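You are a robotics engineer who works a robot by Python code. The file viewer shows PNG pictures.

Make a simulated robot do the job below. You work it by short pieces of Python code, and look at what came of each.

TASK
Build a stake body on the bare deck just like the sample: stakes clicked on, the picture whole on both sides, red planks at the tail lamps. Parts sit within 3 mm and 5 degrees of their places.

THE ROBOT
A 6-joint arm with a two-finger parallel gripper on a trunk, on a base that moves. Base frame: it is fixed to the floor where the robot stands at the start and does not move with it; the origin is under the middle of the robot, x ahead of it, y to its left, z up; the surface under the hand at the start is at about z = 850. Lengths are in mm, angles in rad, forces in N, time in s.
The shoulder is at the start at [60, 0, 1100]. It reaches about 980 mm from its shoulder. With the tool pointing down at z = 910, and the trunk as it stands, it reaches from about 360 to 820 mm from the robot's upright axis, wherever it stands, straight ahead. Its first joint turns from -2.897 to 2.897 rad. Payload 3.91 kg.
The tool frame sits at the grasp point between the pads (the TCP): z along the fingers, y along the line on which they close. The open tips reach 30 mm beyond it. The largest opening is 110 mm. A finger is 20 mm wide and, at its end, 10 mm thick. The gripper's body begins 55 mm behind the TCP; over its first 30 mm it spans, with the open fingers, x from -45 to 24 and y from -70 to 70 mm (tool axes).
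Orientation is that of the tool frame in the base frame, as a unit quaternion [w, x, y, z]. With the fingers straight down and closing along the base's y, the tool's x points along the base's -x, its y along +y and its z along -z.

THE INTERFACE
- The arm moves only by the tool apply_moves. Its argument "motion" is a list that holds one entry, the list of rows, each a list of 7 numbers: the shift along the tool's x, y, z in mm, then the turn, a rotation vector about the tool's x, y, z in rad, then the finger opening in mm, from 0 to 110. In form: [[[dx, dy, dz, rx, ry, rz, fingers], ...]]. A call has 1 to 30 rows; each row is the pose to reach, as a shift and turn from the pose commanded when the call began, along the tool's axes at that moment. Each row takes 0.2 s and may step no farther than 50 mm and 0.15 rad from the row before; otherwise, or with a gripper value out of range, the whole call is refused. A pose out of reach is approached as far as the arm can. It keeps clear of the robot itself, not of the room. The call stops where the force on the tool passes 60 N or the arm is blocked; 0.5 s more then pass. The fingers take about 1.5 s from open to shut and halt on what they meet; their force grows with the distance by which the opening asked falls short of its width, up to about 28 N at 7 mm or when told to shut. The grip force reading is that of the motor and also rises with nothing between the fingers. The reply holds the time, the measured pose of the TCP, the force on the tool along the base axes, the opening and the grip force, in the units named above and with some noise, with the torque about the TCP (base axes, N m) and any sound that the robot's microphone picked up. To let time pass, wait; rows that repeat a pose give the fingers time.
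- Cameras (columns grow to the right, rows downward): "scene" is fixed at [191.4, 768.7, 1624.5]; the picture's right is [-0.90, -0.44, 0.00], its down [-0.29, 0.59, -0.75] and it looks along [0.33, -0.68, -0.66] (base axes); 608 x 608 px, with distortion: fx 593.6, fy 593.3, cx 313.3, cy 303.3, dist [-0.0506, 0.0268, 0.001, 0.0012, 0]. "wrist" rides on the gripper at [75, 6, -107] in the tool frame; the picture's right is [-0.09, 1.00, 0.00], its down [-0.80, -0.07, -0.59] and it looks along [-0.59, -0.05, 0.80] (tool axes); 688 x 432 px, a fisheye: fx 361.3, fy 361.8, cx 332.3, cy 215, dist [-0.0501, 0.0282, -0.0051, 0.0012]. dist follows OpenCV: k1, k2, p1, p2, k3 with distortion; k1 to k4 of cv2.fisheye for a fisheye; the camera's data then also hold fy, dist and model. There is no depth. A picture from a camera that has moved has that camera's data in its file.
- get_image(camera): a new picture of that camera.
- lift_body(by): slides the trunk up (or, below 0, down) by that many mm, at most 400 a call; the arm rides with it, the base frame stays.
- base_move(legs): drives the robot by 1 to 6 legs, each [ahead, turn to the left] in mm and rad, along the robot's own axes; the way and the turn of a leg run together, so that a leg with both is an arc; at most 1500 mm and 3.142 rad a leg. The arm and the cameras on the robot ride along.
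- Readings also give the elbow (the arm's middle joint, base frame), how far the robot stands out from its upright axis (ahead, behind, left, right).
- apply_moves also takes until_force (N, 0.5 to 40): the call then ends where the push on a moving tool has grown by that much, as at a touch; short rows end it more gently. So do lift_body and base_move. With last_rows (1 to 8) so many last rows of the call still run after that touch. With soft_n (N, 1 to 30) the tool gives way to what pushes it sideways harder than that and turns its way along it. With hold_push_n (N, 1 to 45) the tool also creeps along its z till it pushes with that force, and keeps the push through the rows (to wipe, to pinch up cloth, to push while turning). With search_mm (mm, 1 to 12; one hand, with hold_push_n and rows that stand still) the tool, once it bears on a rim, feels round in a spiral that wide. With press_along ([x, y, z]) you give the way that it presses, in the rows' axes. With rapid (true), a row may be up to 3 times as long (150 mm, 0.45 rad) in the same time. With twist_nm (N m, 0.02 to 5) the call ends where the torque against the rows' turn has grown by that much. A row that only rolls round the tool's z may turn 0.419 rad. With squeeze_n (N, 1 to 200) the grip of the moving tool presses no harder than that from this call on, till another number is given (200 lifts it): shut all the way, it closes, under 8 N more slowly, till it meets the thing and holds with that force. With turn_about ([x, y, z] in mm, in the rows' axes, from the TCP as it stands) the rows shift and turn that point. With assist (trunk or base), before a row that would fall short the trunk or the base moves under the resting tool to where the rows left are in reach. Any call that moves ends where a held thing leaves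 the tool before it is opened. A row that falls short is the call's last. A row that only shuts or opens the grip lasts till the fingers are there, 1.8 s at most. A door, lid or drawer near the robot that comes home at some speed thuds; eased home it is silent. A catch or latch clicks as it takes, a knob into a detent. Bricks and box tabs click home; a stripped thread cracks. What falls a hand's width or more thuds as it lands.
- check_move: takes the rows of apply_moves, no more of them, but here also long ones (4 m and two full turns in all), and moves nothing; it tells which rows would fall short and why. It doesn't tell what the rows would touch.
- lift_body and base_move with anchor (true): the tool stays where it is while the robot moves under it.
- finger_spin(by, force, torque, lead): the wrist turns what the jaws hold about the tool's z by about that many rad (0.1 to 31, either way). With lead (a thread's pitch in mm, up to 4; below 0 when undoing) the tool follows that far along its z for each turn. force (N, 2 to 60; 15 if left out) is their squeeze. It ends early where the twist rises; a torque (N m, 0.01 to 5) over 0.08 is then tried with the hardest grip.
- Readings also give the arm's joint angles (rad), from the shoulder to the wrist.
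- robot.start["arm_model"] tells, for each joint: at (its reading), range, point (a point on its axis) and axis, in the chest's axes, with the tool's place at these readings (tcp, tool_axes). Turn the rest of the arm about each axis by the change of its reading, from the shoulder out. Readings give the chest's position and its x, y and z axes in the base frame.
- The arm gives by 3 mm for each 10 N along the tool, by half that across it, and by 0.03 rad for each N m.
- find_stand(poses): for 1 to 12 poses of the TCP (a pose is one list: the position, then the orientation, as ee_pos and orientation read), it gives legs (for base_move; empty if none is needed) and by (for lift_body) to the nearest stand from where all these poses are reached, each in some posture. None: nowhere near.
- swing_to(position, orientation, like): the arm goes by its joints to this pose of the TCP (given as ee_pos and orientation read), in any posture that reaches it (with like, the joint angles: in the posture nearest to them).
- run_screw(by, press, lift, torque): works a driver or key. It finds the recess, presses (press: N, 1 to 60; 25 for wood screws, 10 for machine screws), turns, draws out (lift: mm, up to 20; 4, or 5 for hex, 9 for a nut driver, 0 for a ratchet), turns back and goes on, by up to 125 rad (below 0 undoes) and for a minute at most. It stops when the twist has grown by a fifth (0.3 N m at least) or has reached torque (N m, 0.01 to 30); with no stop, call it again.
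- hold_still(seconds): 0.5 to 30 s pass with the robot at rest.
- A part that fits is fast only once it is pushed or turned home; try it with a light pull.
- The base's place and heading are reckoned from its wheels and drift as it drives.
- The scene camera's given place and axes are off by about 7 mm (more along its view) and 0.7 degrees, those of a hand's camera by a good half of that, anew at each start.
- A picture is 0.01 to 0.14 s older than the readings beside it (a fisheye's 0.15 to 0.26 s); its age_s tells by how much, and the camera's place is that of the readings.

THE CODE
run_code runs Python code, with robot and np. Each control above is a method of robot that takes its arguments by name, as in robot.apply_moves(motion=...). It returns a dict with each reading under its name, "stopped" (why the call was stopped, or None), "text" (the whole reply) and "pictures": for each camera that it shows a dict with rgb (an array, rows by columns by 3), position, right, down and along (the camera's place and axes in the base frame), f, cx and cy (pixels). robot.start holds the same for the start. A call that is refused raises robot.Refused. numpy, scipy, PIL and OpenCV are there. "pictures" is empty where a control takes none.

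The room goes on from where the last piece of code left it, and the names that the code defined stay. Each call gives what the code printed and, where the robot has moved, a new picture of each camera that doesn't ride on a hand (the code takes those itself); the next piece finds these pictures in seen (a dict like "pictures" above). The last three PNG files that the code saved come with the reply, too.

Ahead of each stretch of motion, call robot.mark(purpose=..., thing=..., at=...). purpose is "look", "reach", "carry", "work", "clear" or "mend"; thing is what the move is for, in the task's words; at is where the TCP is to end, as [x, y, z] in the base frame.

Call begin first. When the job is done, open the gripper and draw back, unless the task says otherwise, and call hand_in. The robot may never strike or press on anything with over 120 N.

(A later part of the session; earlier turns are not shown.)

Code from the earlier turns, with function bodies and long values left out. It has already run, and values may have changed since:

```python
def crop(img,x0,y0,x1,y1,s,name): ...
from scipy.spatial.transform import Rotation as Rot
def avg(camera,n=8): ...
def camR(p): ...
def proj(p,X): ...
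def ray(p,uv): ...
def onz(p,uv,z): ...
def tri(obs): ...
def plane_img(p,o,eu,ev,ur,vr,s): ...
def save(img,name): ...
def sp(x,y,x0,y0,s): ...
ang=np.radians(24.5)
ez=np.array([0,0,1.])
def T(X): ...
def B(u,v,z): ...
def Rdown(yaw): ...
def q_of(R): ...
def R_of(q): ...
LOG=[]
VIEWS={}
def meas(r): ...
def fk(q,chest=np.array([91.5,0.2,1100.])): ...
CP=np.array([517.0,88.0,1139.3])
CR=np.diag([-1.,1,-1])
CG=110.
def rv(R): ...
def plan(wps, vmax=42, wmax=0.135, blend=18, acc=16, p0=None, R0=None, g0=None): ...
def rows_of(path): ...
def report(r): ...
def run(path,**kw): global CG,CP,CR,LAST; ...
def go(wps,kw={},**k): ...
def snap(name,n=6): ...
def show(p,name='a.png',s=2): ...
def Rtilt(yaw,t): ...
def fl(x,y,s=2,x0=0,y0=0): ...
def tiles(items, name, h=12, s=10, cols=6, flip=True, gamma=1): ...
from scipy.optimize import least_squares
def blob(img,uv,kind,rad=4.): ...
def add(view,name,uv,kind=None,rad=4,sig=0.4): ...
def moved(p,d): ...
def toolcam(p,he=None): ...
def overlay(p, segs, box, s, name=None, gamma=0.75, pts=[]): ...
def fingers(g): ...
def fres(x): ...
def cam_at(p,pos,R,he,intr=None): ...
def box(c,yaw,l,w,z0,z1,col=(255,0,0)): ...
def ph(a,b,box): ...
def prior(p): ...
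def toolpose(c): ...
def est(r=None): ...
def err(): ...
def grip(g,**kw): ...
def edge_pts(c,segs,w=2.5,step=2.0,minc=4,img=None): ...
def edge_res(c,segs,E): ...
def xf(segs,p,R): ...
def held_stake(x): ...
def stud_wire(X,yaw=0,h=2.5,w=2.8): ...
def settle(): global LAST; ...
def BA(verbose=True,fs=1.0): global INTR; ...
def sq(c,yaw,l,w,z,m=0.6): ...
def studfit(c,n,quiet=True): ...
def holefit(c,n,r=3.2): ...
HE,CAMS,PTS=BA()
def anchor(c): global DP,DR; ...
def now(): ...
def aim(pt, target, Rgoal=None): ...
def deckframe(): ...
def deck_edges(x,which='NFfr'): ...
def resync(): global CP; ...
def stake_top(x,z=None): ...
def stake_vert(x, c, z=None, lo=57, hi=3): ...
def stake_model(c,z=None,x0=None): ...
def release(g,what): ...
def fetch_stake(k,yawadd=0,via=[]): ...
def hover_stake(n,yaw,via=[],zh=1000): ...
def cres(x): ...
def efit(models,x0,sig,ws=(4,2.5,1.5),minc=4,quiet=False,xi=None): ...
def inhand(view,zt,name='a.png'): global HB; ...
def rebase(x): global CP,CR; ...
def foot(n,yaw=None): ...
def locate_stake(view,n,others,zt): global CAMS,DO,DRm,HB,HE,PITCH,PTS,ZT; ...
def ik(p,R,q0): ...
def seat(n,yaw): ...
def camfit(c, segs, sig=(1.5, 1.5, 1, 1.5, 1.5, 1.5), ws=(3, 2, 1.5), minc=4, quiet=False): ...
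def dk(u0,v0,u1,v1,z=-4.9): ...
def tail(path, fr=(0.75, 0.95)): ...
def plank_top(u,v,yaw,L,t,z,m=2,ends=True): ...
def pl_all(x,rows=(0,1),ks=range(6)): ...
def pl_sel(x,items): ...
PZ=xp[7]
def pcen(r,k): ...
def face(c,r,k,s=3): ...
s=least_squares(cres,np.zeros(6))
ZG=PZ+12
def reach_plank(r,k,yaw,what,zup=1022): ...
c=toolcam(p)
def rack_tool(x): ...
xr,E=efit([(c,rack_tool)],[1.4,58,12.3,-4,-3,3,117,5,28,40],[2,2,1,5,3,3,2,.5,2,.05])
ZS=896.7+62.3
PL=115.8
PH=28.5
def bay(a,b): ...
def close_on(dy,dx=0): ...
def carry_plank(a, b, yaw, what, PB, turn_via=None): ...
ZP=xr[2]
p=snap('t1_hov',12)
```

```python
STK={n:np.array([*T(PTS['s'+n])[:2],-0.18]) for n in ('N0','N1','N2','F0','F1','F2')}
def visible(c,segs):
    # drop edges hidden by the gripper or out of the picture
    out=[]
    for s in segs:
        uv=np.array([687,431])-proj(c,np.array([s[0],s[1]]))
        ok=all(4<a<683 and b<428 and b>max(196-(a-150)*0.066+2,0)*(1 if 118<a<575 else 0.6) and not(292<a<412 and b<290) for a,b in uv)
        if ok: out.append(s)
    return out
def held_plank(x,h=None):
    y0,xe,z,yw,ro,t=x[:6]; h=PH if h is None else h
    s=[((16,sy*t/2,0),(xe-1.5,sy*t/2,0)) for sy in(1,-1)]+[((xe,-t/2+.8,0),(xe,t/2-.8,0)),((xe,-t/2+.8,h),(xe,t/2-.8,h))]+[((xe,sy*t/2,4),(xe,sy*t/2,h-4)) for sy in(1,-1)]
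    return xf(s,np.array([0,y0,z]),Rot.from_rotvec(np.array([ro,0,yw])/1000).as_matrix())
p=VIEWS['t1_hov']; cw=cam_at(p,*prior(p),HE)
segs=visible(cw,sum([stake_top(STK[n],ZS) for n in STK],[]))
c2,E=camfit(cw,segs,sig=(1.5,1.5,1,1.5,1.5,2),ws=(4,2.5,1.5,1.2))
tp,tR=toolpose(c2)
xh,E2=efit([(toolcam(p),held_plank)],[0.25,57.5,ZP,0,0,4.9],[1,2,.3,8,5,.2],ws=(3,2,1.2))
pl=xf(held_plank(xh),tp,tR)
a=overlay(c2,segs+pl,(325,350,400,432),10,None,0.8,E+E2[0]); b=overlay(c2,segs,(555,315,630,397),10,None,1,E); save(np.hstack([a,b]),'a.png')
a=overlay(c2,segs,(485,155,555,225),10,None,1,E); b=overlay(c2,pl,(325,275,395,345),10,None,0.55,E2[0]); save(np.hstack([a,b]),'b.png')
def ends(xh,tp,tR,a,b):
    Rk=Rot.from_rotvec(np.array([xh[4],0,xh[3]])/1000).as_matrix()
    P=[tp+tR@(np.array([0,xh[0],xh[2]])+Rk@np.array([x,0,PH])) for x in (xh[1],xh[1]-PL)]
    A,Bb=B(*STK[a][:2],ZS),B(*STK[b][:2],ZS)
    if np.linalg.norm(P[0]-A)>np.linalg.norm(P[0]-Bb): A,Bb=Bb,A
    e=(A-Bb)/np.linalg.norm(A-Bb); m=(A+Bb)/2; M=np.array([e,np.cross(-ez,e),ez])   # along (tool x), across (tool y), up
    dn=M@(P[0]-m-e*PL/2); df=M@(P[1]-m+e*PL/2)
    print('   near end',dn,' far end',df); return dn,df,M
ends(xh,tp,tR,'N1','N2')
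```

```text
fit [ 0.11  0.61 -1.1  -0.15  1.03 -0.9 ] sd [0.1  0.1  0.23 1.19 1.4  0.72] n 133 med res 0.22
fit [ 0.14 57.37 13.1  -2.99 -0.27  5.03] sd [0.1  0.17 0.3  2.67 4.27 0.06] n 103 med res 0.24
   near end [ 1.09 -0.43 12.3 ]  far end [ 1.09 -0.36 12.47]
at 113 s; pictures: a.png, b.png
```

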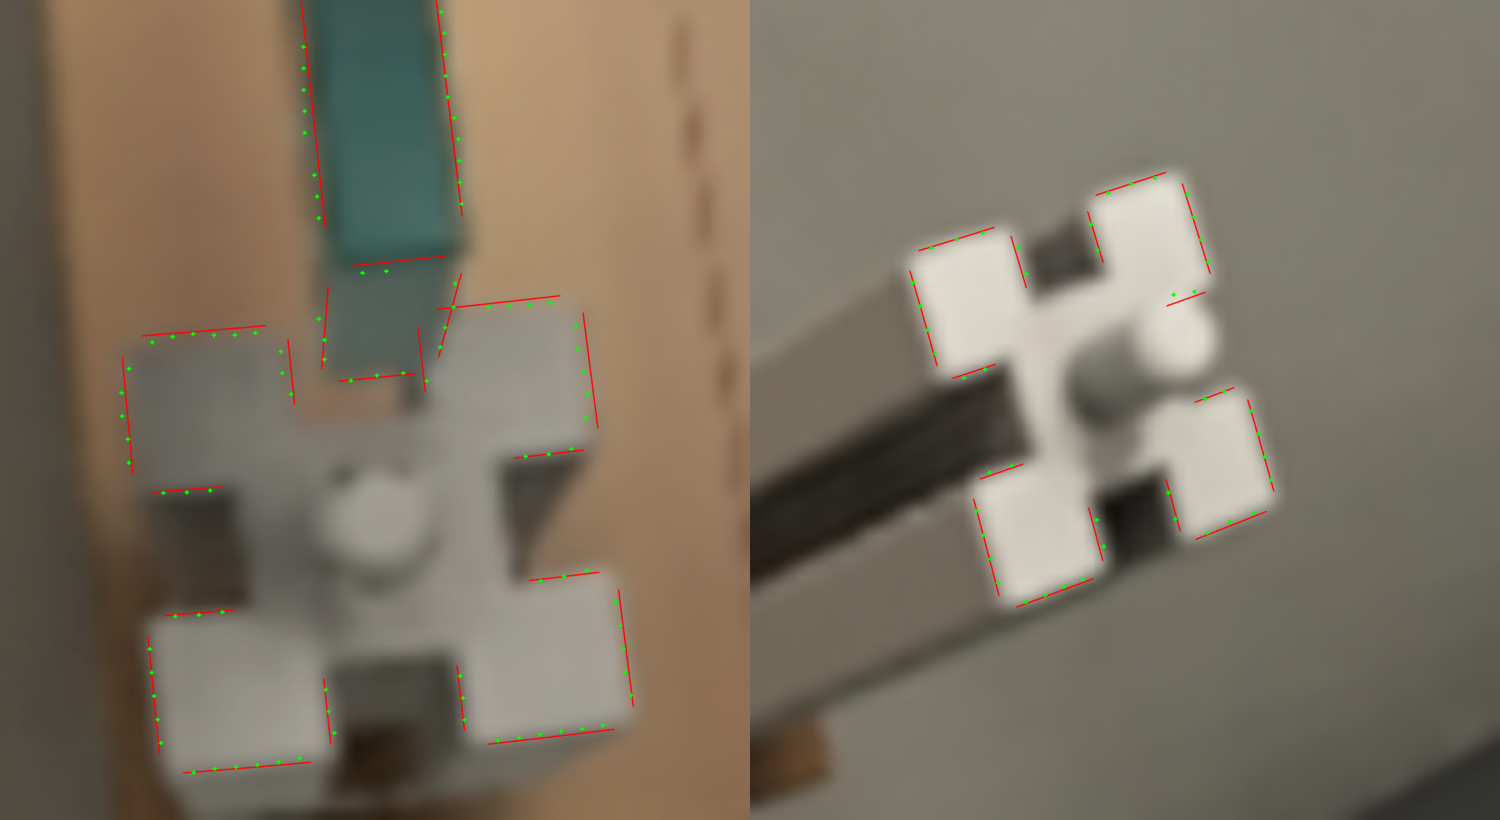

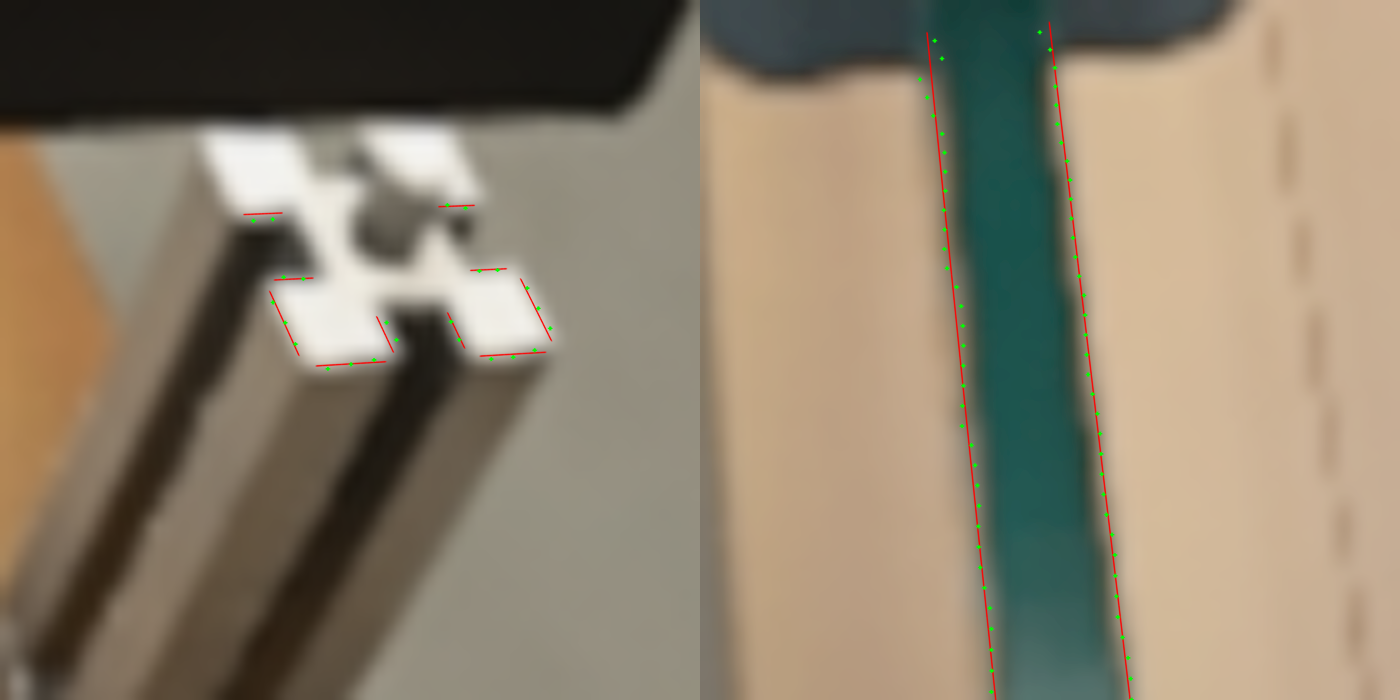

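```python
def measure(view,a,b,xh=None,n=10,pic=True,zp=None):
    p=snap(view,n); cw=cam_at(p,*prior(p),HE)
    segs=visible(cw,sum([stake_top(STK[k],ZS) for k in STK],[]))
    c2,E=camfit(cw,segs,sig=(1.5,1.5,1,1.5,1.5,2),ws=(4,2.5,1.5,1.2))
    tp,tR=toolpose(c2)
    x2,E2=efit([(toolcam(p),held_plank)],[0.2,57.5 if xh is None else xh[1],ZP if xh is None else xh[2],-1.5,0,4.95],[.5,2,.3,3,4,.1],ws=(3,2,1.2) if xh is None else (1.5,1.2))
    if xh is None: xh=x2
    pl=xf(held_plank(xh),tp,tR)
    if pic:
        A=overlay(c2,segs+pl,(325,350,400,432),8,None,0.8,E+E2[0]); Bq=overlay(c2,segs+pl,(0,104,688,432),2,None,0.8)
        save(np.hstack([A,Bq]),'a.png')
    dn,df,M=ends(xh,tp,tR,a,b)
    return dict(xh=xh,x2=x2,dn=dn,df=df,M=M,tp=tp,tR=tR,c=c2)
def correct(m,h,gain=1.0,rot=True):
    # command that puts the plank's lower edge on the bay's line, h over the stake tops
    d=(m['dn']+m['df'])/2; M=m['M']
    P=CP-M.T@np.array([d[0]*gain,d[1]*gain,d[2]-h])
    w=np.zeros(3)
    if rot:
        w=ez*(m['dn'][1]-m['df'][1])/PL*gain+M[1]*(-(m['dn'][2]-m['df'][2])/PL)*gain
        # turn about the plank's lower edge
        P=P-np.cross(w,CR@np.array([0,0,ZP+PH]))
    return P,Rot.from_rotvec(w).as_matrix()@CR
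dn,df,M=ends(xh,tp,tR,'N1','N2'); m=dict(xh=xh,dn=dn,df=df,M=M)
# sign check of the turn, on paper
mt=dict(m); mt['dn']=dn+[0,1,1]; mt['df']=df-[0,1,1]; Pt,Rt=correct(mt,0); print(M@((Rt@CR.T-np.eye(3))@M[0]*PL/2))
P,R=correct(m,2.0)
run(tail(plan([(P,R,0)],vmax=8,acc=5),(0.75,0.95)))
m2=measure('t1_low','N1','N2',xh)
```

```text
near end [ 1.09 -0.43 12.3 ]  far end [ 1.09 -0.36 12.47]
[-0.02 -0.97 -0.91]
t 114.4 T [ 517.42 -454.71 1003.1 ] meas-cmd [ 0.62  1.74 -0.13] rot(mrad) [3.21 1.07 0.83] F [-0.6   0.38  0.4 ] M [-0.   -0.03 -0.02] grip 4.2 27.6 stop None
    ["joints allow a turn about the tool's z of: [5.236, -0.524]"]
fit [-1.02  0.01 -0.63 -0.63  0.54 -1.29] sd [0.09 0.1  0.24 1.19 1.39 0.74] n 118 med res 0.22
fit [ 0.1  57.38 13.07 -1.68 -0.48  5.03] sd [0.08 0.17 0.3  2.09 3.75 0.06] n 101 med res 0.25
   near end [-2.28  0.37  2.09]  far end [-2.28  0.32  2.07]
at 114 s; pictures: scene, a.png
```

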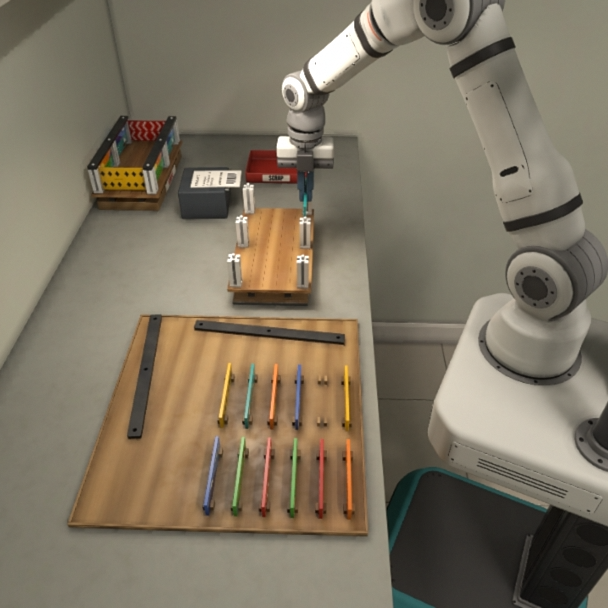

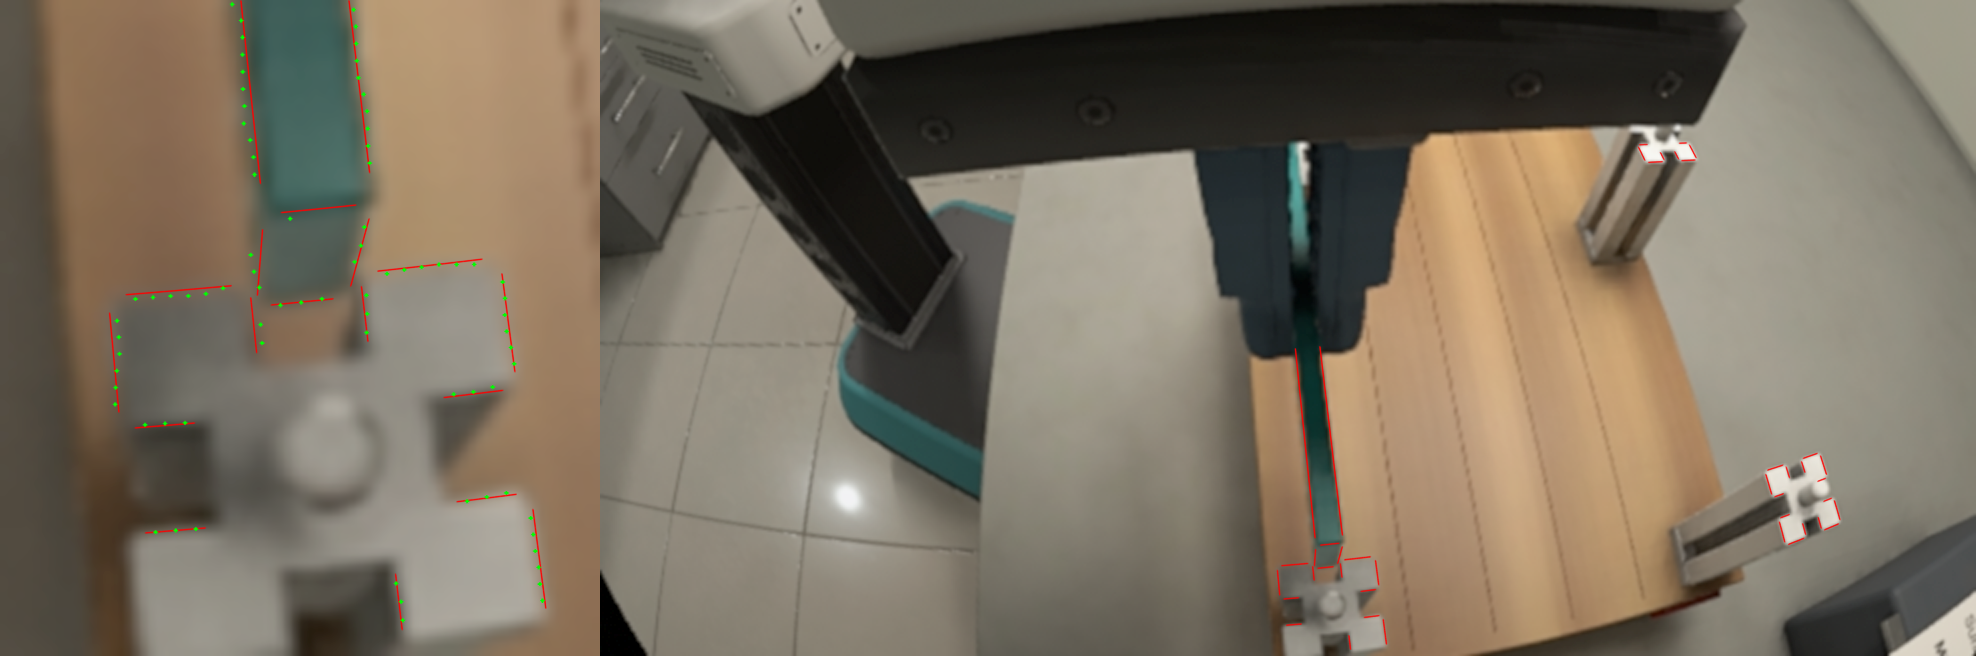

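```python
P,R=correct(m2,1.2,rot=False)
run([(CP+(P-CP)*0.8,CR,0),(P,R,0),(P,R,0)]); err()
m3=measure('t1_low2','N1','N2',xh)
```

```text
t 115.0 T [ 517.96 -457.15 1000.9 ] meas-cmd [ 0.82  1.58 -1.45] rot(mrad) [ 2.6  -1.69  0.83] F [-0.46  0.43  0.  ] M [ 0.   -0.01  0.02] grip 4.2 27.8 stop None
    ["joints allow a turn about the tool's z of: [5.236, -0.524]"]
   est-cmd [ 0.35  1.04 -0.77] fk-cmd [-0.12  0.49 -0.09] rot [ 1.44 -0.8  -0.39]
fit [-0.53  0.34 -1.01 -0.18  1.18 -1.44] sd [0.08 0.09 0.23 1.23 1.39 0.74] n 133 med res 0.22
fit [ 0.09 56.86 13.07 -2.03  0.41  5.  ] sd [0.08 0.14 0.3  2.07 3.85 0.05] n 102 med res 0.23
   near end [0.08 0.06 0.05]  far end [0.08 0.06 0.12]
at 115 s; pictures: scene, a.png
```

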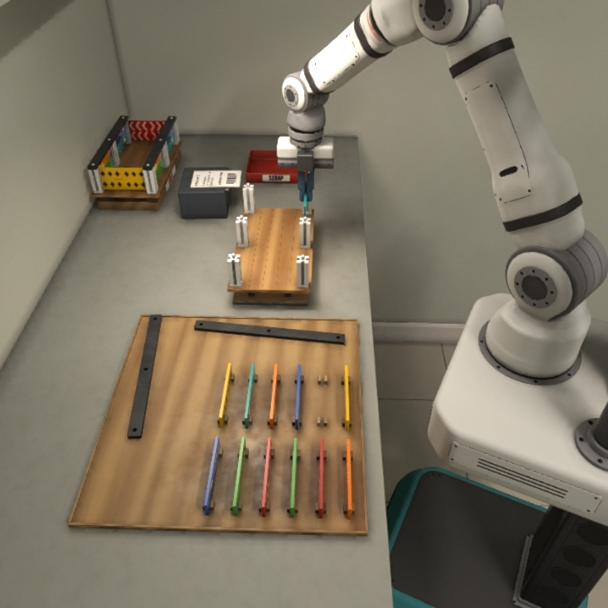

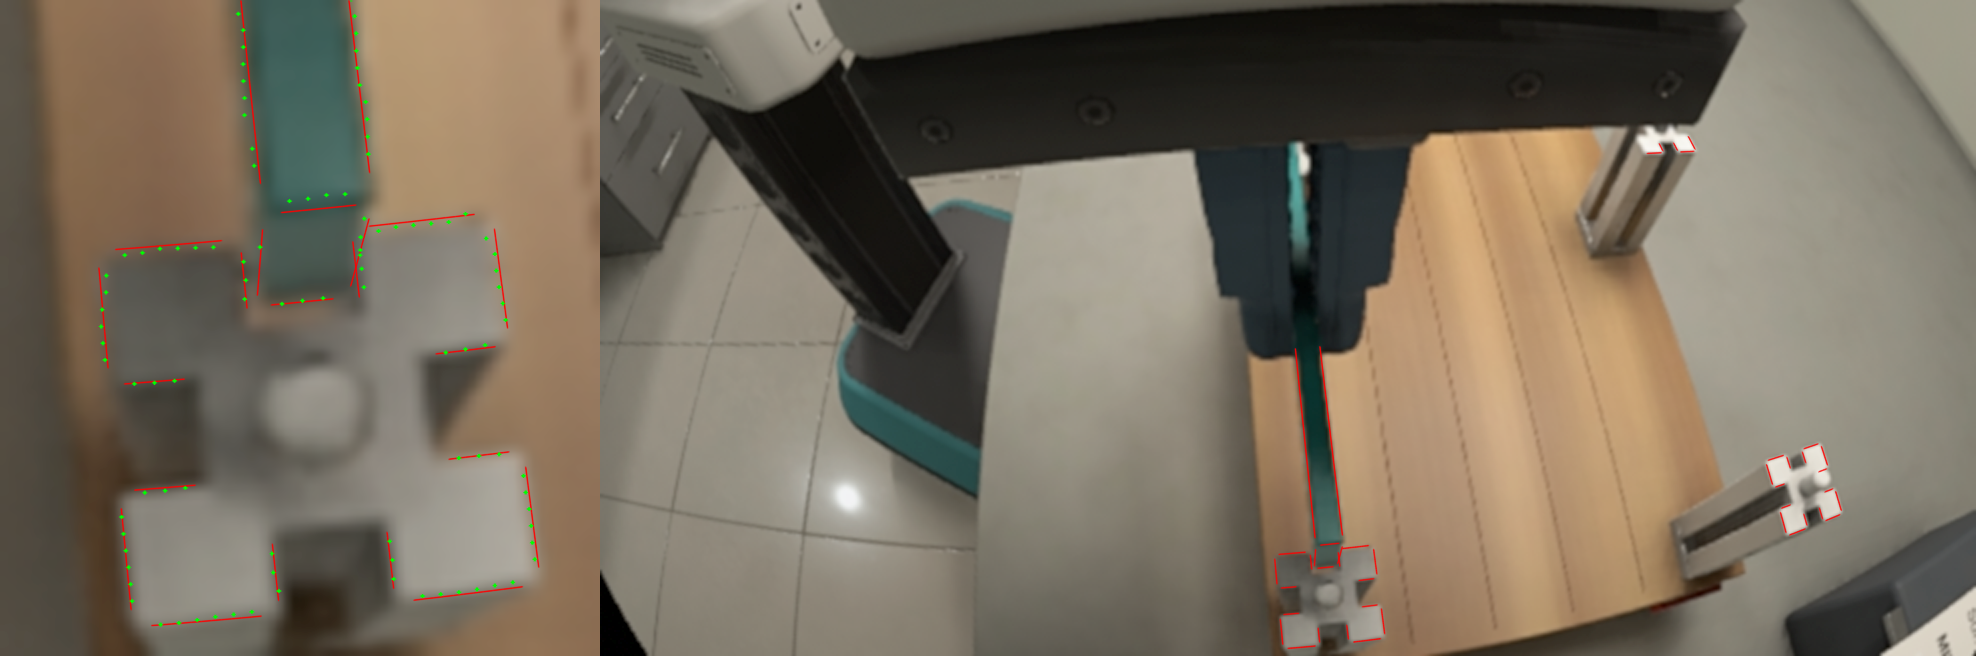

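```python
robot.mark(purpose='work',thing='slide the teal plank down its grooves',at=(CP-ez*59).tolist())
def depth(r=None):
    p,R=est(); return p[2]-0.5-ZP-PH-ZS
Z0=CP.copy()
ds=[1,2.2,4,7,11,16,21,26,31,36,41,46,50,53,55,56.5,58,59.5,61,62.5,64]
r=run([(Z0-ez*d,CR,0) for d in ds],until_force=5)
if r['stopped']: resync()
print(depth()); p=snap('t1_in',6); show(p)
```

```text
t 119.8 T [ 516.08 -459.59  942.8 ] meas-cmd [-1.06 -0.86  4.45] rot(mrad) [4.89 2.15 0.83] F [-1.01 -0.53  0.3 ] M [ 0.08 -0.02  0.  ] grip 4.2 27.6 stop stopped in row 21: the force on the tool changed by as much as was asked; the commanded pose now lies on the row's line, as far along as the tool got
    ["joints allow a turn about the tool's z of: [5.236, -0.524]", "stopped in row 21: the force on the tool changed by as much as was asked; the commanded pose now lies on the row's line, as far along as the tool got"]
-58.46921588141913
at 120 s; pictures: scene, a.png
```

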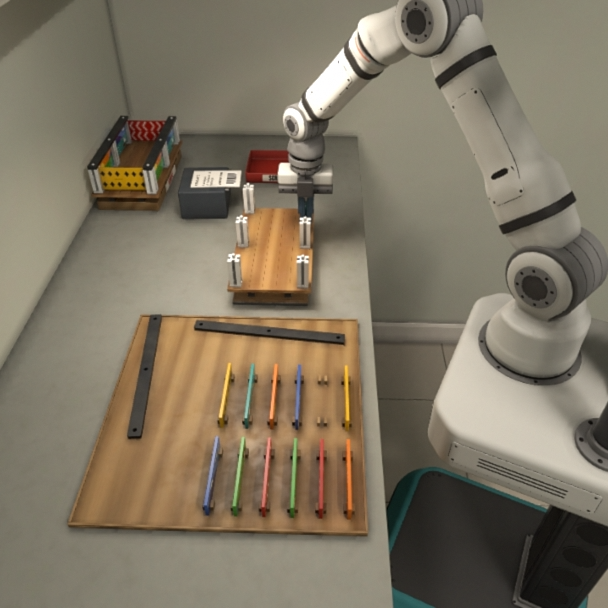

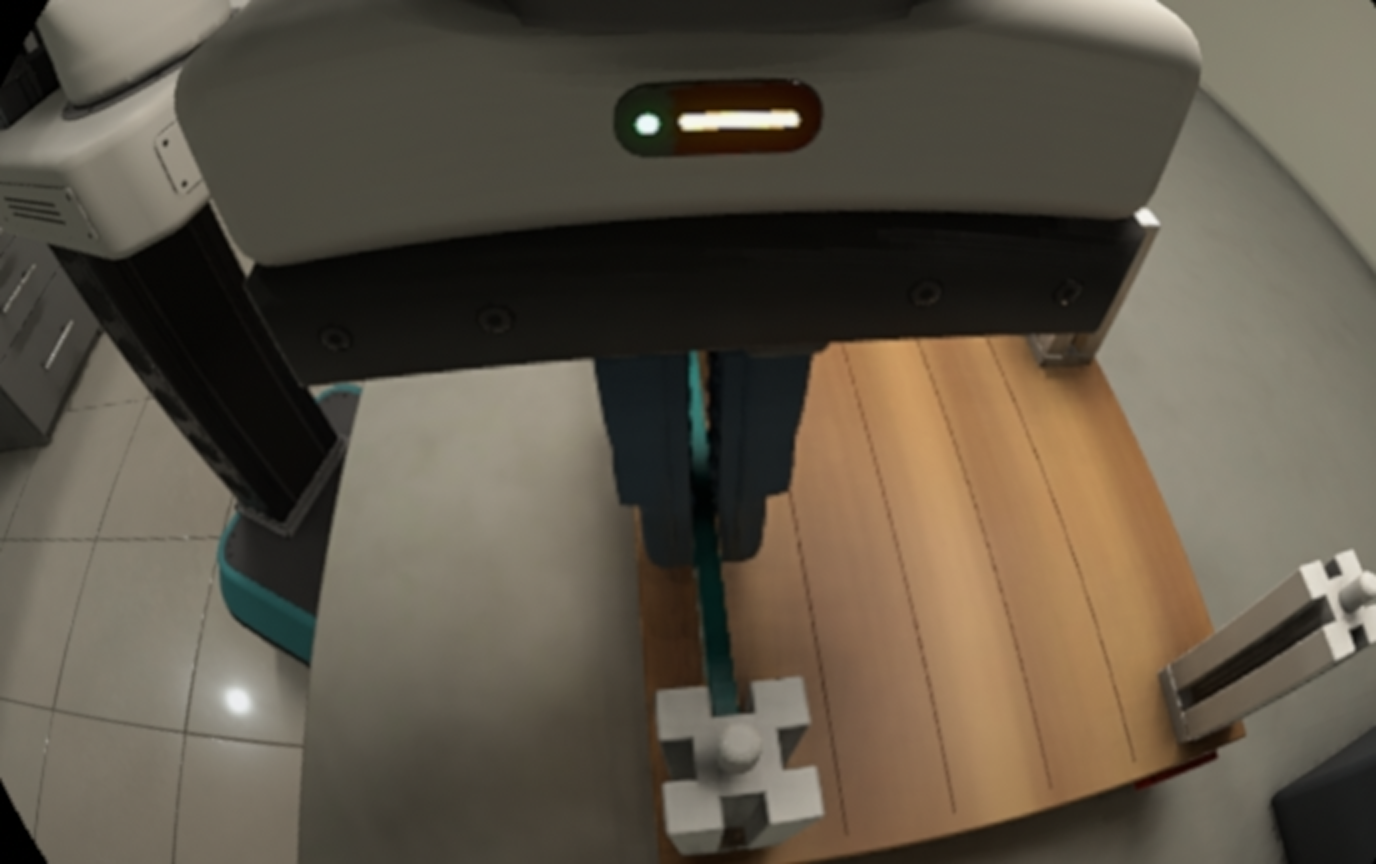

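```python
RACK={(r,k) for r in (0,1) for k in range(6)}-{(0,1)}
def rack_fit(view,r,k,yaw):
    p=snap(view,8); c=toolcam(p); sg=-1 if yaw>0 else 1
    ep,eR=est(); u,v=pcen(r,k); loc=eR.T@(B(u,v,PZ)-ep)
    nb=[kk for rr,kk in RACK if rr==r and abs(kk-k)<=4]
    def allsegs(x):
        y0,xe,z,yw,ro,pi,t=x; s=[]
        for kk in nb:
            y=y0+sg*(kk-k)*40.0; own=kk==k
            xs=np.linspace(-40,xe-1.5,7)
            s+=[((xs[i],y+sy*t/2,0),(xs[i+1],y+sy*t/2,0)) for sy in(1,-1) for i in range(6)]
            s+=[((xe,y-t/2+.8,0),(xe,y+t/2-.8,0)),((xe,y-t/2+.8,PH),(xe,y+t/2-.8,PH))]
        return xf(s,np.array([0,0,z]),Rot.from_rotvec(np.array([ro,pi,yw])/1000).as_matrix())
    x0=np.array([loc[1],loc[0]+PL/2,loc[2]+0.6,0,0,0,4.9])
    w=1000*rv(eR.T@Rdown(np.radians(yaw)-0.0015)); x0[3:6]=w[[2,0,1]]
    keep=[]
    for i,s in enumerate(allsegs(x0)):
        uv=np.array([687,431])-proj(c,np.array(s))
        if all(4<a<683 and b<428 and b>196-(a-150)*0.066+2 and not((262<a<331 or 368<a<440) and b<290) for a,b in uv): keep.append(i)
    f=lambda x:[s for i,s in enumerate(allsegs(x)) if i in keep]
    x,E=efit([(c,f)],x0,[2,2,.6,3,2,2,.1],ws=(4,2.5,1.5,1.2)); print('   prior',x0)
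    overlay(c,f(x),(0,120,688,432),2,'b.png',0.8)
    return x
release(22,'teal plank')
reach_plank(0,4,90,'teal plank')
xr=rack_fit('t2_pre',0,4,90)
```

```text
t 120.5 T [ 516.17 -459.64  942.5 ] meas-cmd [-0.97 -0.9  -0.14] rot(mrad) [4.89 2.15 0.83] F [ 0.14 -0.17  0.1 ] M [-0.03  0.    0.  ] grip 22.0 0.1 stop None
    ['mean force: [0.06, 0.05, 0.71]', "joints allow a turn about the tool's z of: [5.236, -0.524]"]
t 124.3 T [599.48  -7.47 895.2 ] meas-cmd [2.16 0.19 0.65] rot(mrad) [-1.08  1.68 -1.35] F [-0.5   0.34 -1.1 ] M [ 0.02 -0.01  0.02] grip 22.0 0.1 stop None
    ["joints allow a turn about the tool's z of: [4.363, -1.571]"]
   est-cmd [1.8  0.28 0.35] fk-cmd [1.45 0.37 0.05] rot [-0.43  1.4  -3.32]
fit [ 2.92 59.05 15.86 -1.14  1.95 -1.83  4.79] sd [0.02 0.07 0.07 0.64 0.5  1.16 0.03] n 745 med res 0.21
   prior [ 1.78 58.18 12.95 -3.32  1.4  -0.43  4.9 ]
at 124 s; pictures: scene, b.png
```

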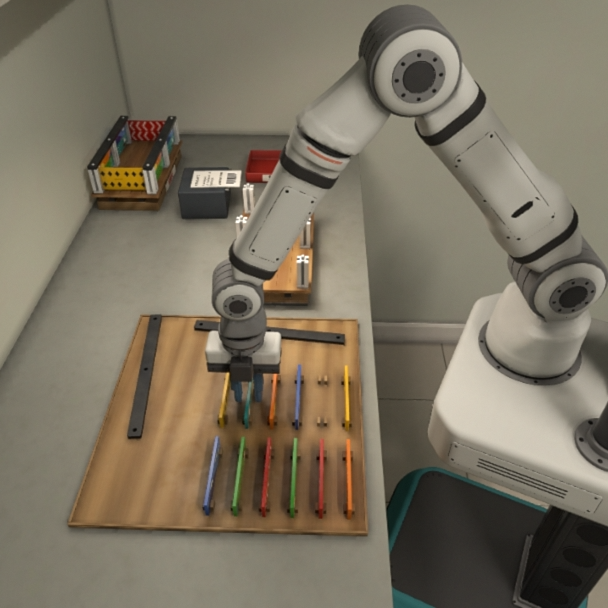

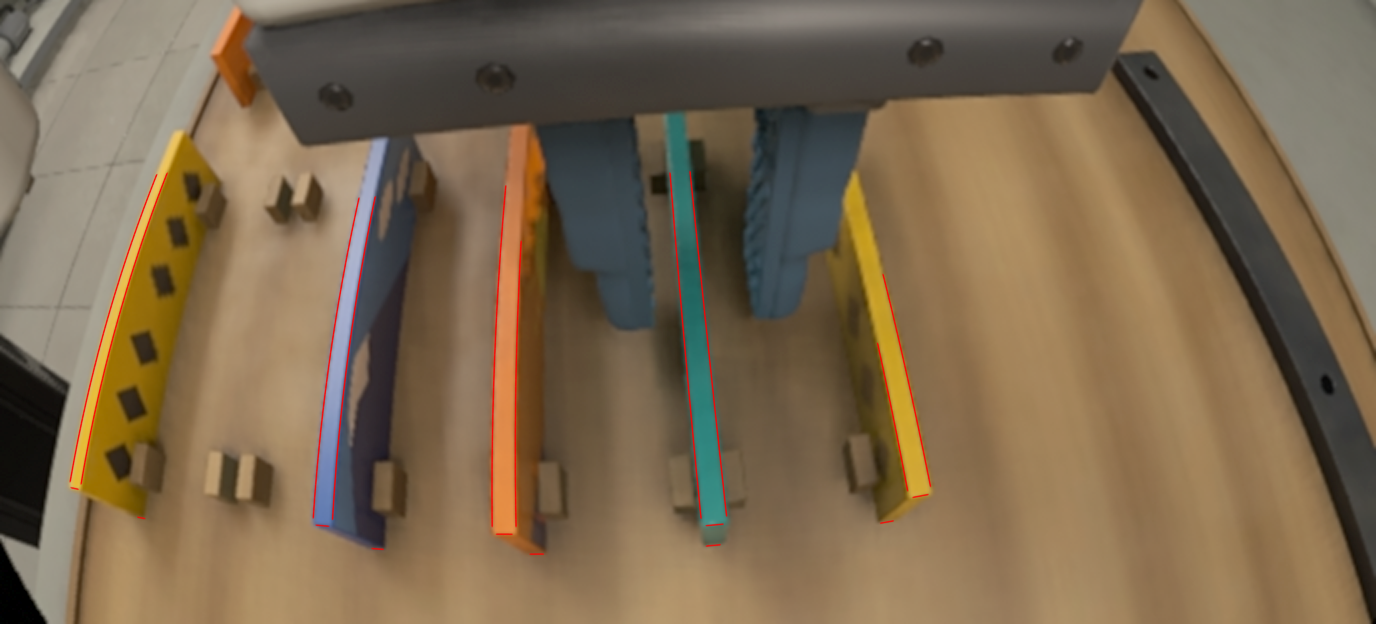

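```python
close_on(2.1)
xr=rack_fit('t2_grip',0,4,90)
p=VIEWS['t1_grip']
```

```text
t 125.0 T [596.03  -8.76 894.1 ] meas-cmd [ 0.81 -1.1  -0.45] rot(mrad) [-1.08  1.68 -1.35] F [0.66 0.25 0.8 ] M [-0.04 -0.04  0.01] grip 3.9 27.9 stop None
    ["joints allow a turn about the tool's z of: [4.363, -1.571]"]
fit [-1.13 57.91 11.49 -1.79  1.42 -0.79  4.7 ] sd [0.03 0.07 0.06 0.65 0.48 1.17 0.03] n 621 med res 0.23
   prior [-1.14 57.15 12.27 -2.57  1.4  -0.43  4.9 ]
at 125 s; pictures: scene, b.png
```

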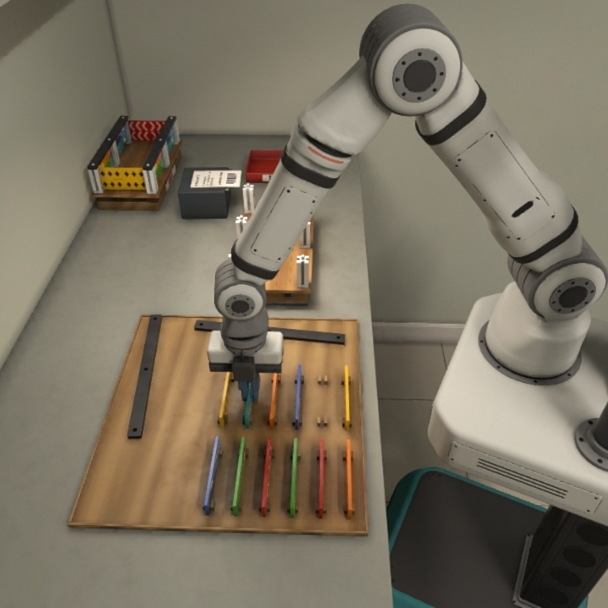

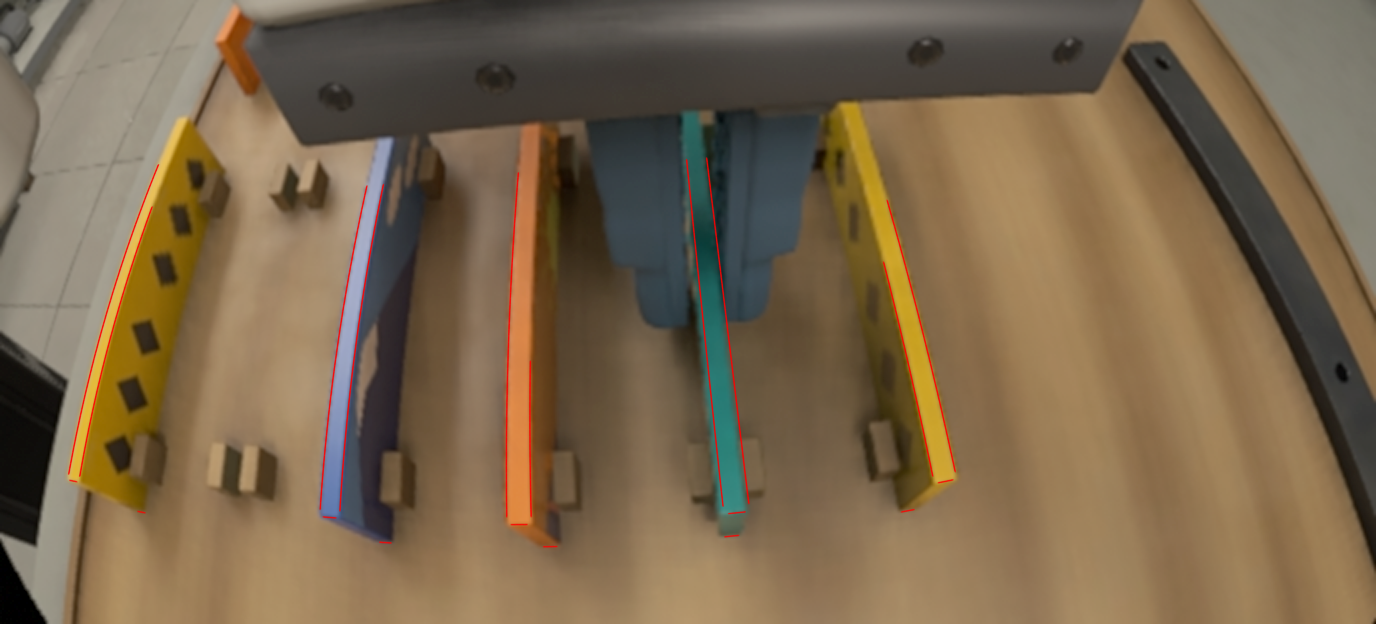

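```python
def carry_plank(a,b,yaw,what,PB,h=4.5):
    Rp=Rdown(np.radians(yaw-0.18)); H=bay(a,b)+ez*h-Rp@PB
    robot.mark(purpose='carry',thing=what,at=(H-ez*(h+58)).tolist())
    p0=CP.copy(); t0=T(p0); tH=T(H); zc=H[2]-h+27
    y0=np.degrees(np.arctan2(-CR[1,0],-CR[0,0])-ang); y0=(y0+180)%360-180
    def at(f,z):
        q=p0+(H-p0)*f; q[2]=z; return (q,Rdown(np.radians(y0+(yaw-0.18-y0)*f)),0)
    f=float(np.clip((-165-t0[1])/(tH[1]-t0[1]),0.15,0.8))
    wps=[(p0+ez*55,CR,0),at(f,zc),at((f+1)/2,zc),at(0.985,zc),(H+ez*(17-h),Rp,0)]
    path=plan(wps,blend=14,vmax=46,wmax=0.147,acc=20)
    fin=[(H+ez*(17-h)*k,Rp,0) for k in (0.5,0.15,0.03,0)]
    if len(path)+4<=30: run(path+fin)
    else: run(path); run(fin)
    settle()
RACK.discard((0,4)); ZP=xr[2]
carry_plank('F1','F2',-90,'teal plank to the far rear bay',np.array([xr[1]-PL/2,0.15,ZP+PH]))
m=measure('t2_hov','F1','F2')
```

```text
t 131.2 T [ 646.29 -456.96 1002.2 ] meas-cmd [-0.38  0.52 -1.29] rot(mrad) [1.21 5.52 1.38] F [-0.12 -0.5  -1.1 ] M [ 0.01 -0.   -0.03] grip 3.9 28.1 stop None
    ["joints allow a turn about the tool's z of: [2.094, -3.84]"]
t 131.7 T [ 646.2  -456.92 1002.3 ] meas-cmd [-0.47  0.56 -1.19] rot(mrad) [-0.47  4.44  1.38] F [ 0.46 -0.43 -0.6 ] M [-0.02  0.01  0.02] grip 3.9 28.1 stop None
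    ['mean force: [-0.13, 0.11, -0.57]']
   est-cmd [-0.53  0.79 -0.95] fk-cmd [-0.59  1.02 -0.71] rot [0.39 3.86 0.54]
fit [ 0.07  0.69 -0.5   0.89 -0.87 -0.87] sd [0.08 0.08 0.22 1.16 1.37 0.67] n 138 med res 0.17
fit [ 0.09 58.02 11.52 -2.48  0.31  4.87] sd [0.07 0.12 0.3  1.78 3.85 0.05] n 109 med res 0.16
   near end [1.41 0.11 2.98]  far end [1.41 0.3  2.89]
at 132 s; pictures: scene, a.png
```

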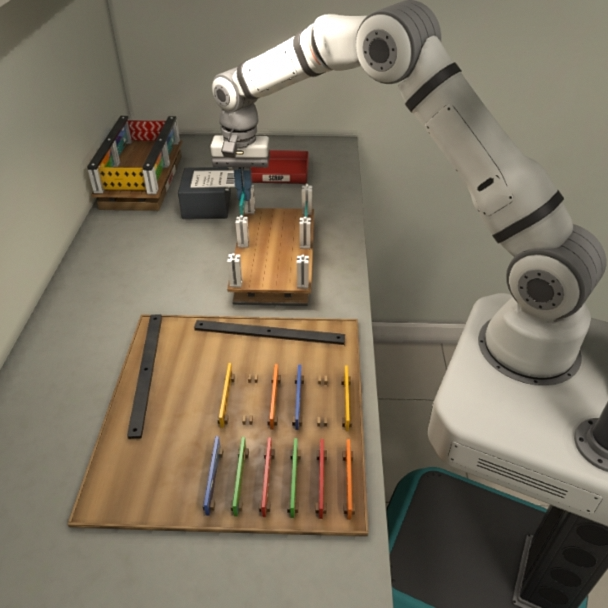

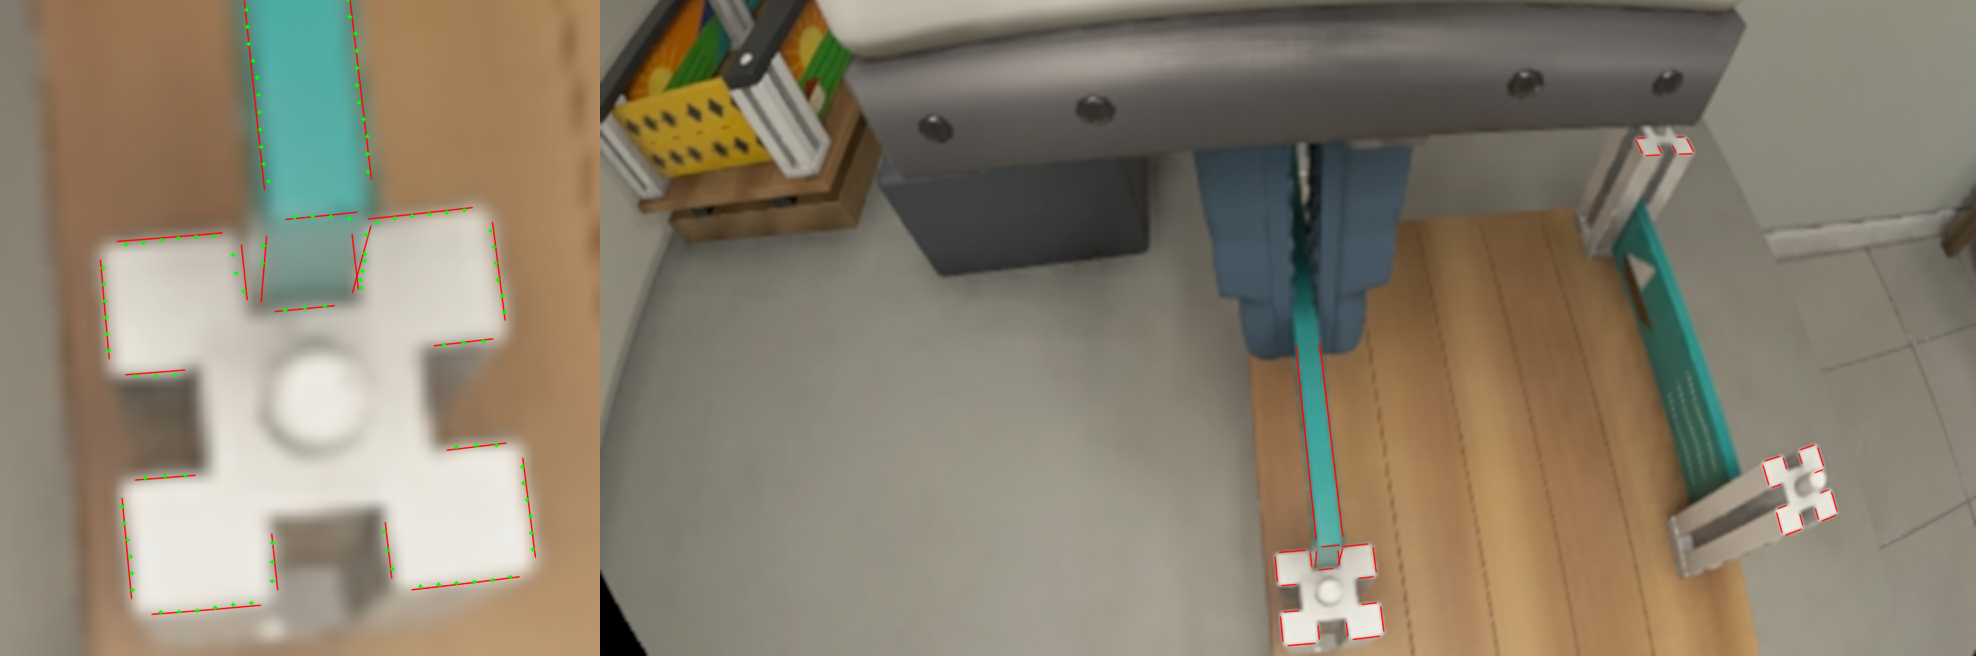

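```python
def depth():
    p,R=est(); return p[2]-ZP-PH-ZS
def good(m):
    return abs(m['dn'][0])<0.55 and max(abs(m['dn'][1]),abs(m['df'][1]))<0.4 and m['dn'][2]<2.4
def align(m,a,b,tag,tries=3):
    for i in range(tries):
        if good(m): break
        rot=abs(m['dn'][1]-m['df'][1])>0.35
        P,R=correct(m,1.0,gain=0.85,rot=rot)
        run([(CP+(P-CP)*0.85,R,0),(P,R,0),(P,R,0)])
        m=measure(tag+'_low%d'%i,a,b,m['xh'])
    return m
def slide(m,what,D):
    robot.mark(purpose='work',thing='slide the %s down its grooves'%what,at=(CP-ez*(D+m['dn'][2])).tolist())
    Z0=CP.copy(); h=max(m['dn'][2],0); e=h+D
    ds=[h*0.5+0.5,h+1.5,h+3.5,h+7]
    while ds[-1]+5<e-4: ds.append(ds[-1]+5)
    ds+=[e-3,e-1,e+0.5,e+2,e+3.5,e+5,e+6.5]
    r=run([(Z0-ez*d,CR,0) for d in ds],until_force=4.5)
    if r['stopped']: resync()
    print('   depth',depth()); return depth()
m=align(m,'F1','F2','t2')
if good(m): d=slide(m,'teal plank',58)
```

```text
t 132.3 T [ 646.68 -457.79 1001.7 ] meas-cmd [0.18 0.88 0.15] rot(mrad) [-0.47  4.44  1.38] F [ 1.22 -0.45 -1.3 ] M [-0.03 -0.03  0.  ] grip 3.9 27.9 stop None
    ["joints allow a turn about the tool's z of: [2.094, -3.84]"]
fit [-0.23  0.94 -1.22  1.07 -0.42 -0.58] sd [0.08 0.08 0.23 1.18 1.37 0.67] n 127 med res 0.15
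fit [ 0.09 57.95 11.55 -2.7   0.22  4.86] sd [0.07 0.14 0.3  1.79 3.92 0.05] n 105 med res 0.16
   near end [0.34 0.41 1.74]  far end [0.34 0.65 1.76]
t 133.0 T [ 645.69 -459.98 1000.9 ] meas-cmd [-0.36 -1.02  0.1 ] rot(mrad) [-0.47  4.44  1.38] F [-0.41  0.07 -0.6 ] M [-0.02  0.01  0.  ] grip 3.9 27.7 stop None
    ["joints allow a turn about the tool's z of: [2.094, -3.84]"]
fit [-0.71  0.8  -0.84  0.93 -0.41 -1.11] sd [0.08 0.09 0.23 1.19 1.38 0.7 ] n 115 med res 0.14
fit [ 0.09 57.96 11.55 -2.39 -0.69  4.87] sd [0.07 0.11 0.3  1.77 3.58 0.05] n 110 med res 0.15
   near end [-0.91 -0.5   1.2 ]  far end [-0.91 -0.32  1.17]
t 133.7 T [ 645.84 -456.75 1000.3 ] meas-cmd [-0.56  1.44 -0.32] rot(mrad) [-0.47  4.44  1.38] F [-1.13  0.18 -0.3 ] M [ 0.01 -0.   -0.03] grip 3.9 27.9 stop None
    ["joints allow a turn about the tool's z of: [2.094, -3.84]"]
fit [-0.1   0.5  -0.93  1.01 -0.36 -1.23] sd [0.08 0.08 0.22 1.17 1.37 0.67] n 127 med res 0.15
fit [ 0.09 58.08 11.55 -2.46 -0.17  4.87] sd [0.07 0.15 0.3  1.77 3.53 0.05] n 108 med res 0.16
   near end [ 0.11 -0.28  0.82]  far end [ 0.11 -0.12  0.8 ]
t 137.9 T [ 646.58 -458.74  943.  ] meas-cmd [ 0.18 -0.55  7.7 ] rot(mrad) [-0.47  4.44  1.38] F [ 0.88 -0.95  0.8 ] M [ 0.04 -0.02  0.01] grip 3.9 28.2 stop stopped in row 18: the force on the tool changed by as much as was asked; the commanded pose now lies on the row's line, as far along as the tool got
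    ["joints allow a turn about the tool's z of: [2.094, -3.84]", "stopped in row 18: the force on the tool changed by as much as was asked; the commanded pose now lies on the row's line, as far along as the tool got"]
   depth -56.03334874010545
at 138 s; pictures: scene, a.png
```

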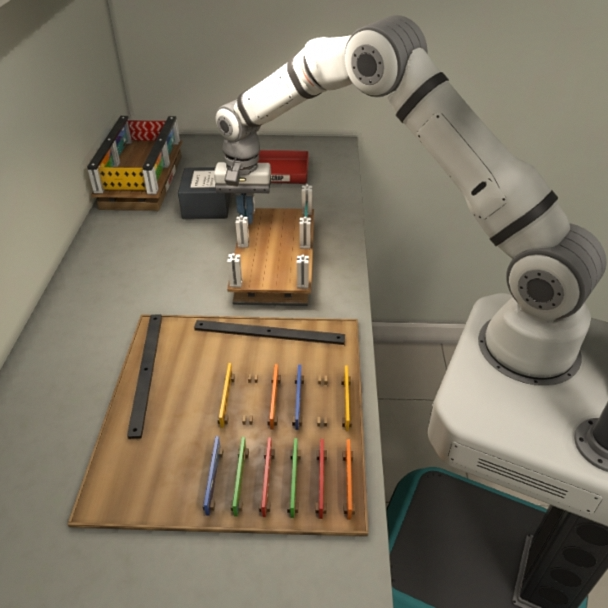

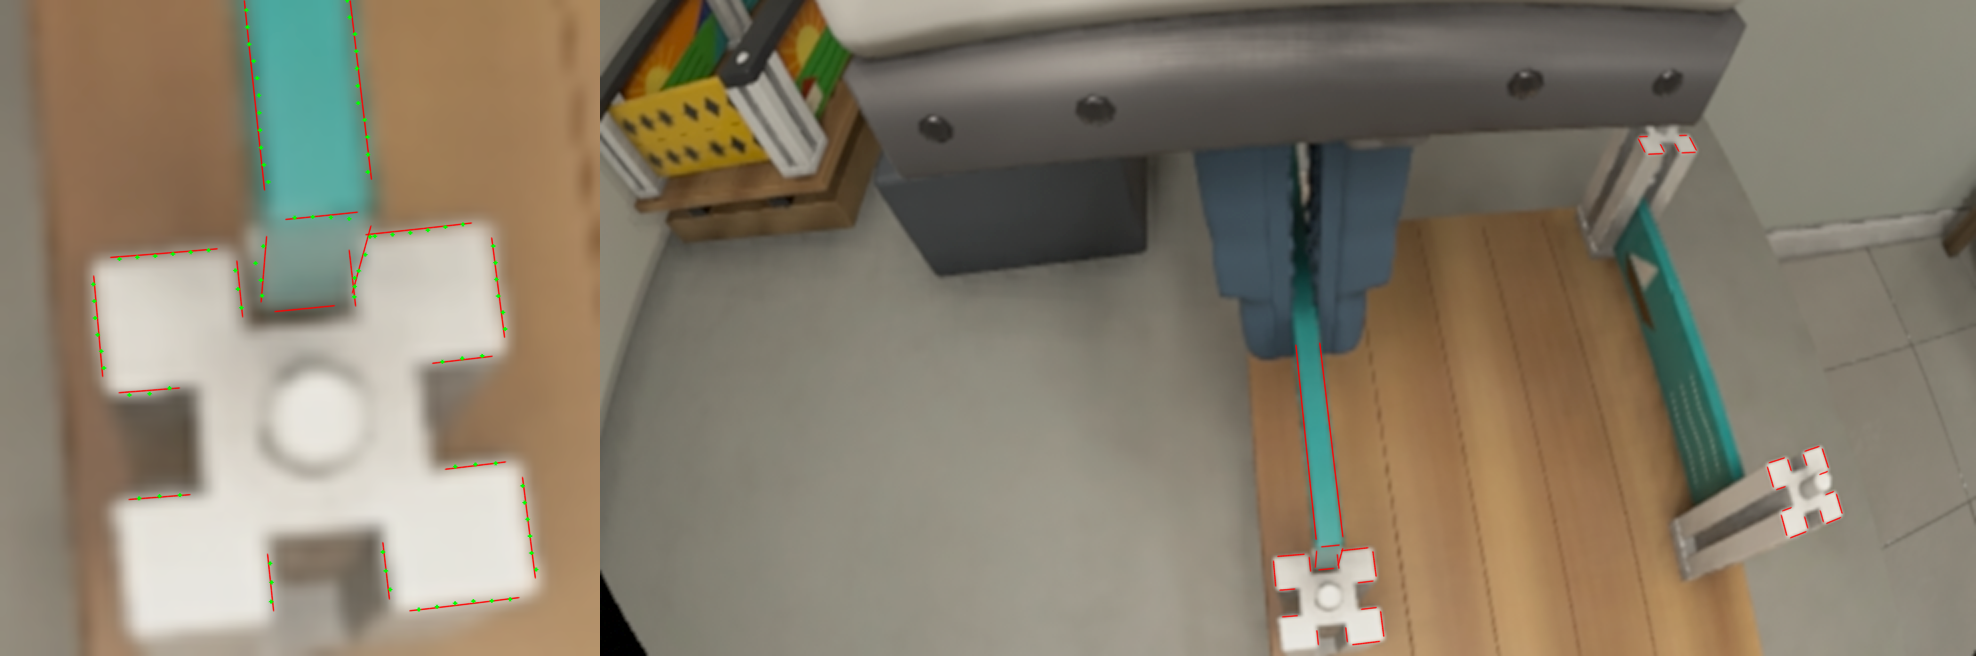

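```python
def pick_plank(r,k,yaw,what,tag):
    global ZP
    reach_plank(r,k,yaw,what)
    ep,eR=est(); u,v=pcen(r,k); dy=(eR.T@(B(u,v,PZ)-ep))[1]-0.2
    if abs(dy)>1.4: close_on(dy*0.6)
    else: grip(0)
    x=rack_fit(tag+'_grip',r,k,yaw); RACK.discard((r,k)); ZP=x[2]
    return x
release(22,'teal plank')
xr=pick_plank(1,2,-90,'green plank','g1')
show(VIEWS['g1_grip'],'c.png')
```

```text
t 138.4 T [ 645.05 -456.06  942.5 ] meas-cmd [-1.34  2.13 -0.46] rot(mrad) [1.21 5.52 1.38] F [-0.26 -0.32 -0.1 ] M [0.02 0.   0.  ] grip 21.9 0.0 stop None
    ['mean force: [0.22, 0.04, 0.15]', "joints allow a turn about the tool's z of: [2.094, -3.84]"]
t 143.3 T [519.58 145.65 893.6 ] meas-cmd [ 2.37  1.19 -0.95] rot(mrad) [-0.48  4.44 -0.27] F [-0.79  0.69  0.1 ] M [-0.02 -0.01  0.01] grip 21.9 0.1 stop None
    ["joints allow a turn about the tool's z of: [0.873, -5.061]"]
   est-cmd [ 2.63  0.77 -0.8 ] fk-cmd [ 2.89  0.35 -0.65] rot [ 0.74  2.72 -2.25]
t 144.1 T [515.77 145.96 893.6 ] meas-cmd [ 0.23  1.5  -0.95] rot(mrad) [-0.48  4.44 -0.27] F [ 0.32 -0.26  0.1 ] M [0.02 0.01 0.01] grip 4.4 28.1 stop None
    ["joints allow a turn about the tool's z of: [0.873, -5.061]"]
fit [ 0.31 57.21 11.71  0.98 -6.29 -1.21  4.78] sd [0.03 0.07 0.04 0.55 0.47 1.   0.03] n 826 med res 0.2
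   prior [ 0.85 56.82 12.12 -2.26 -2.72 -0.72  4.9 ]
at 144 s; pictures: scene, b.png, c.png
```

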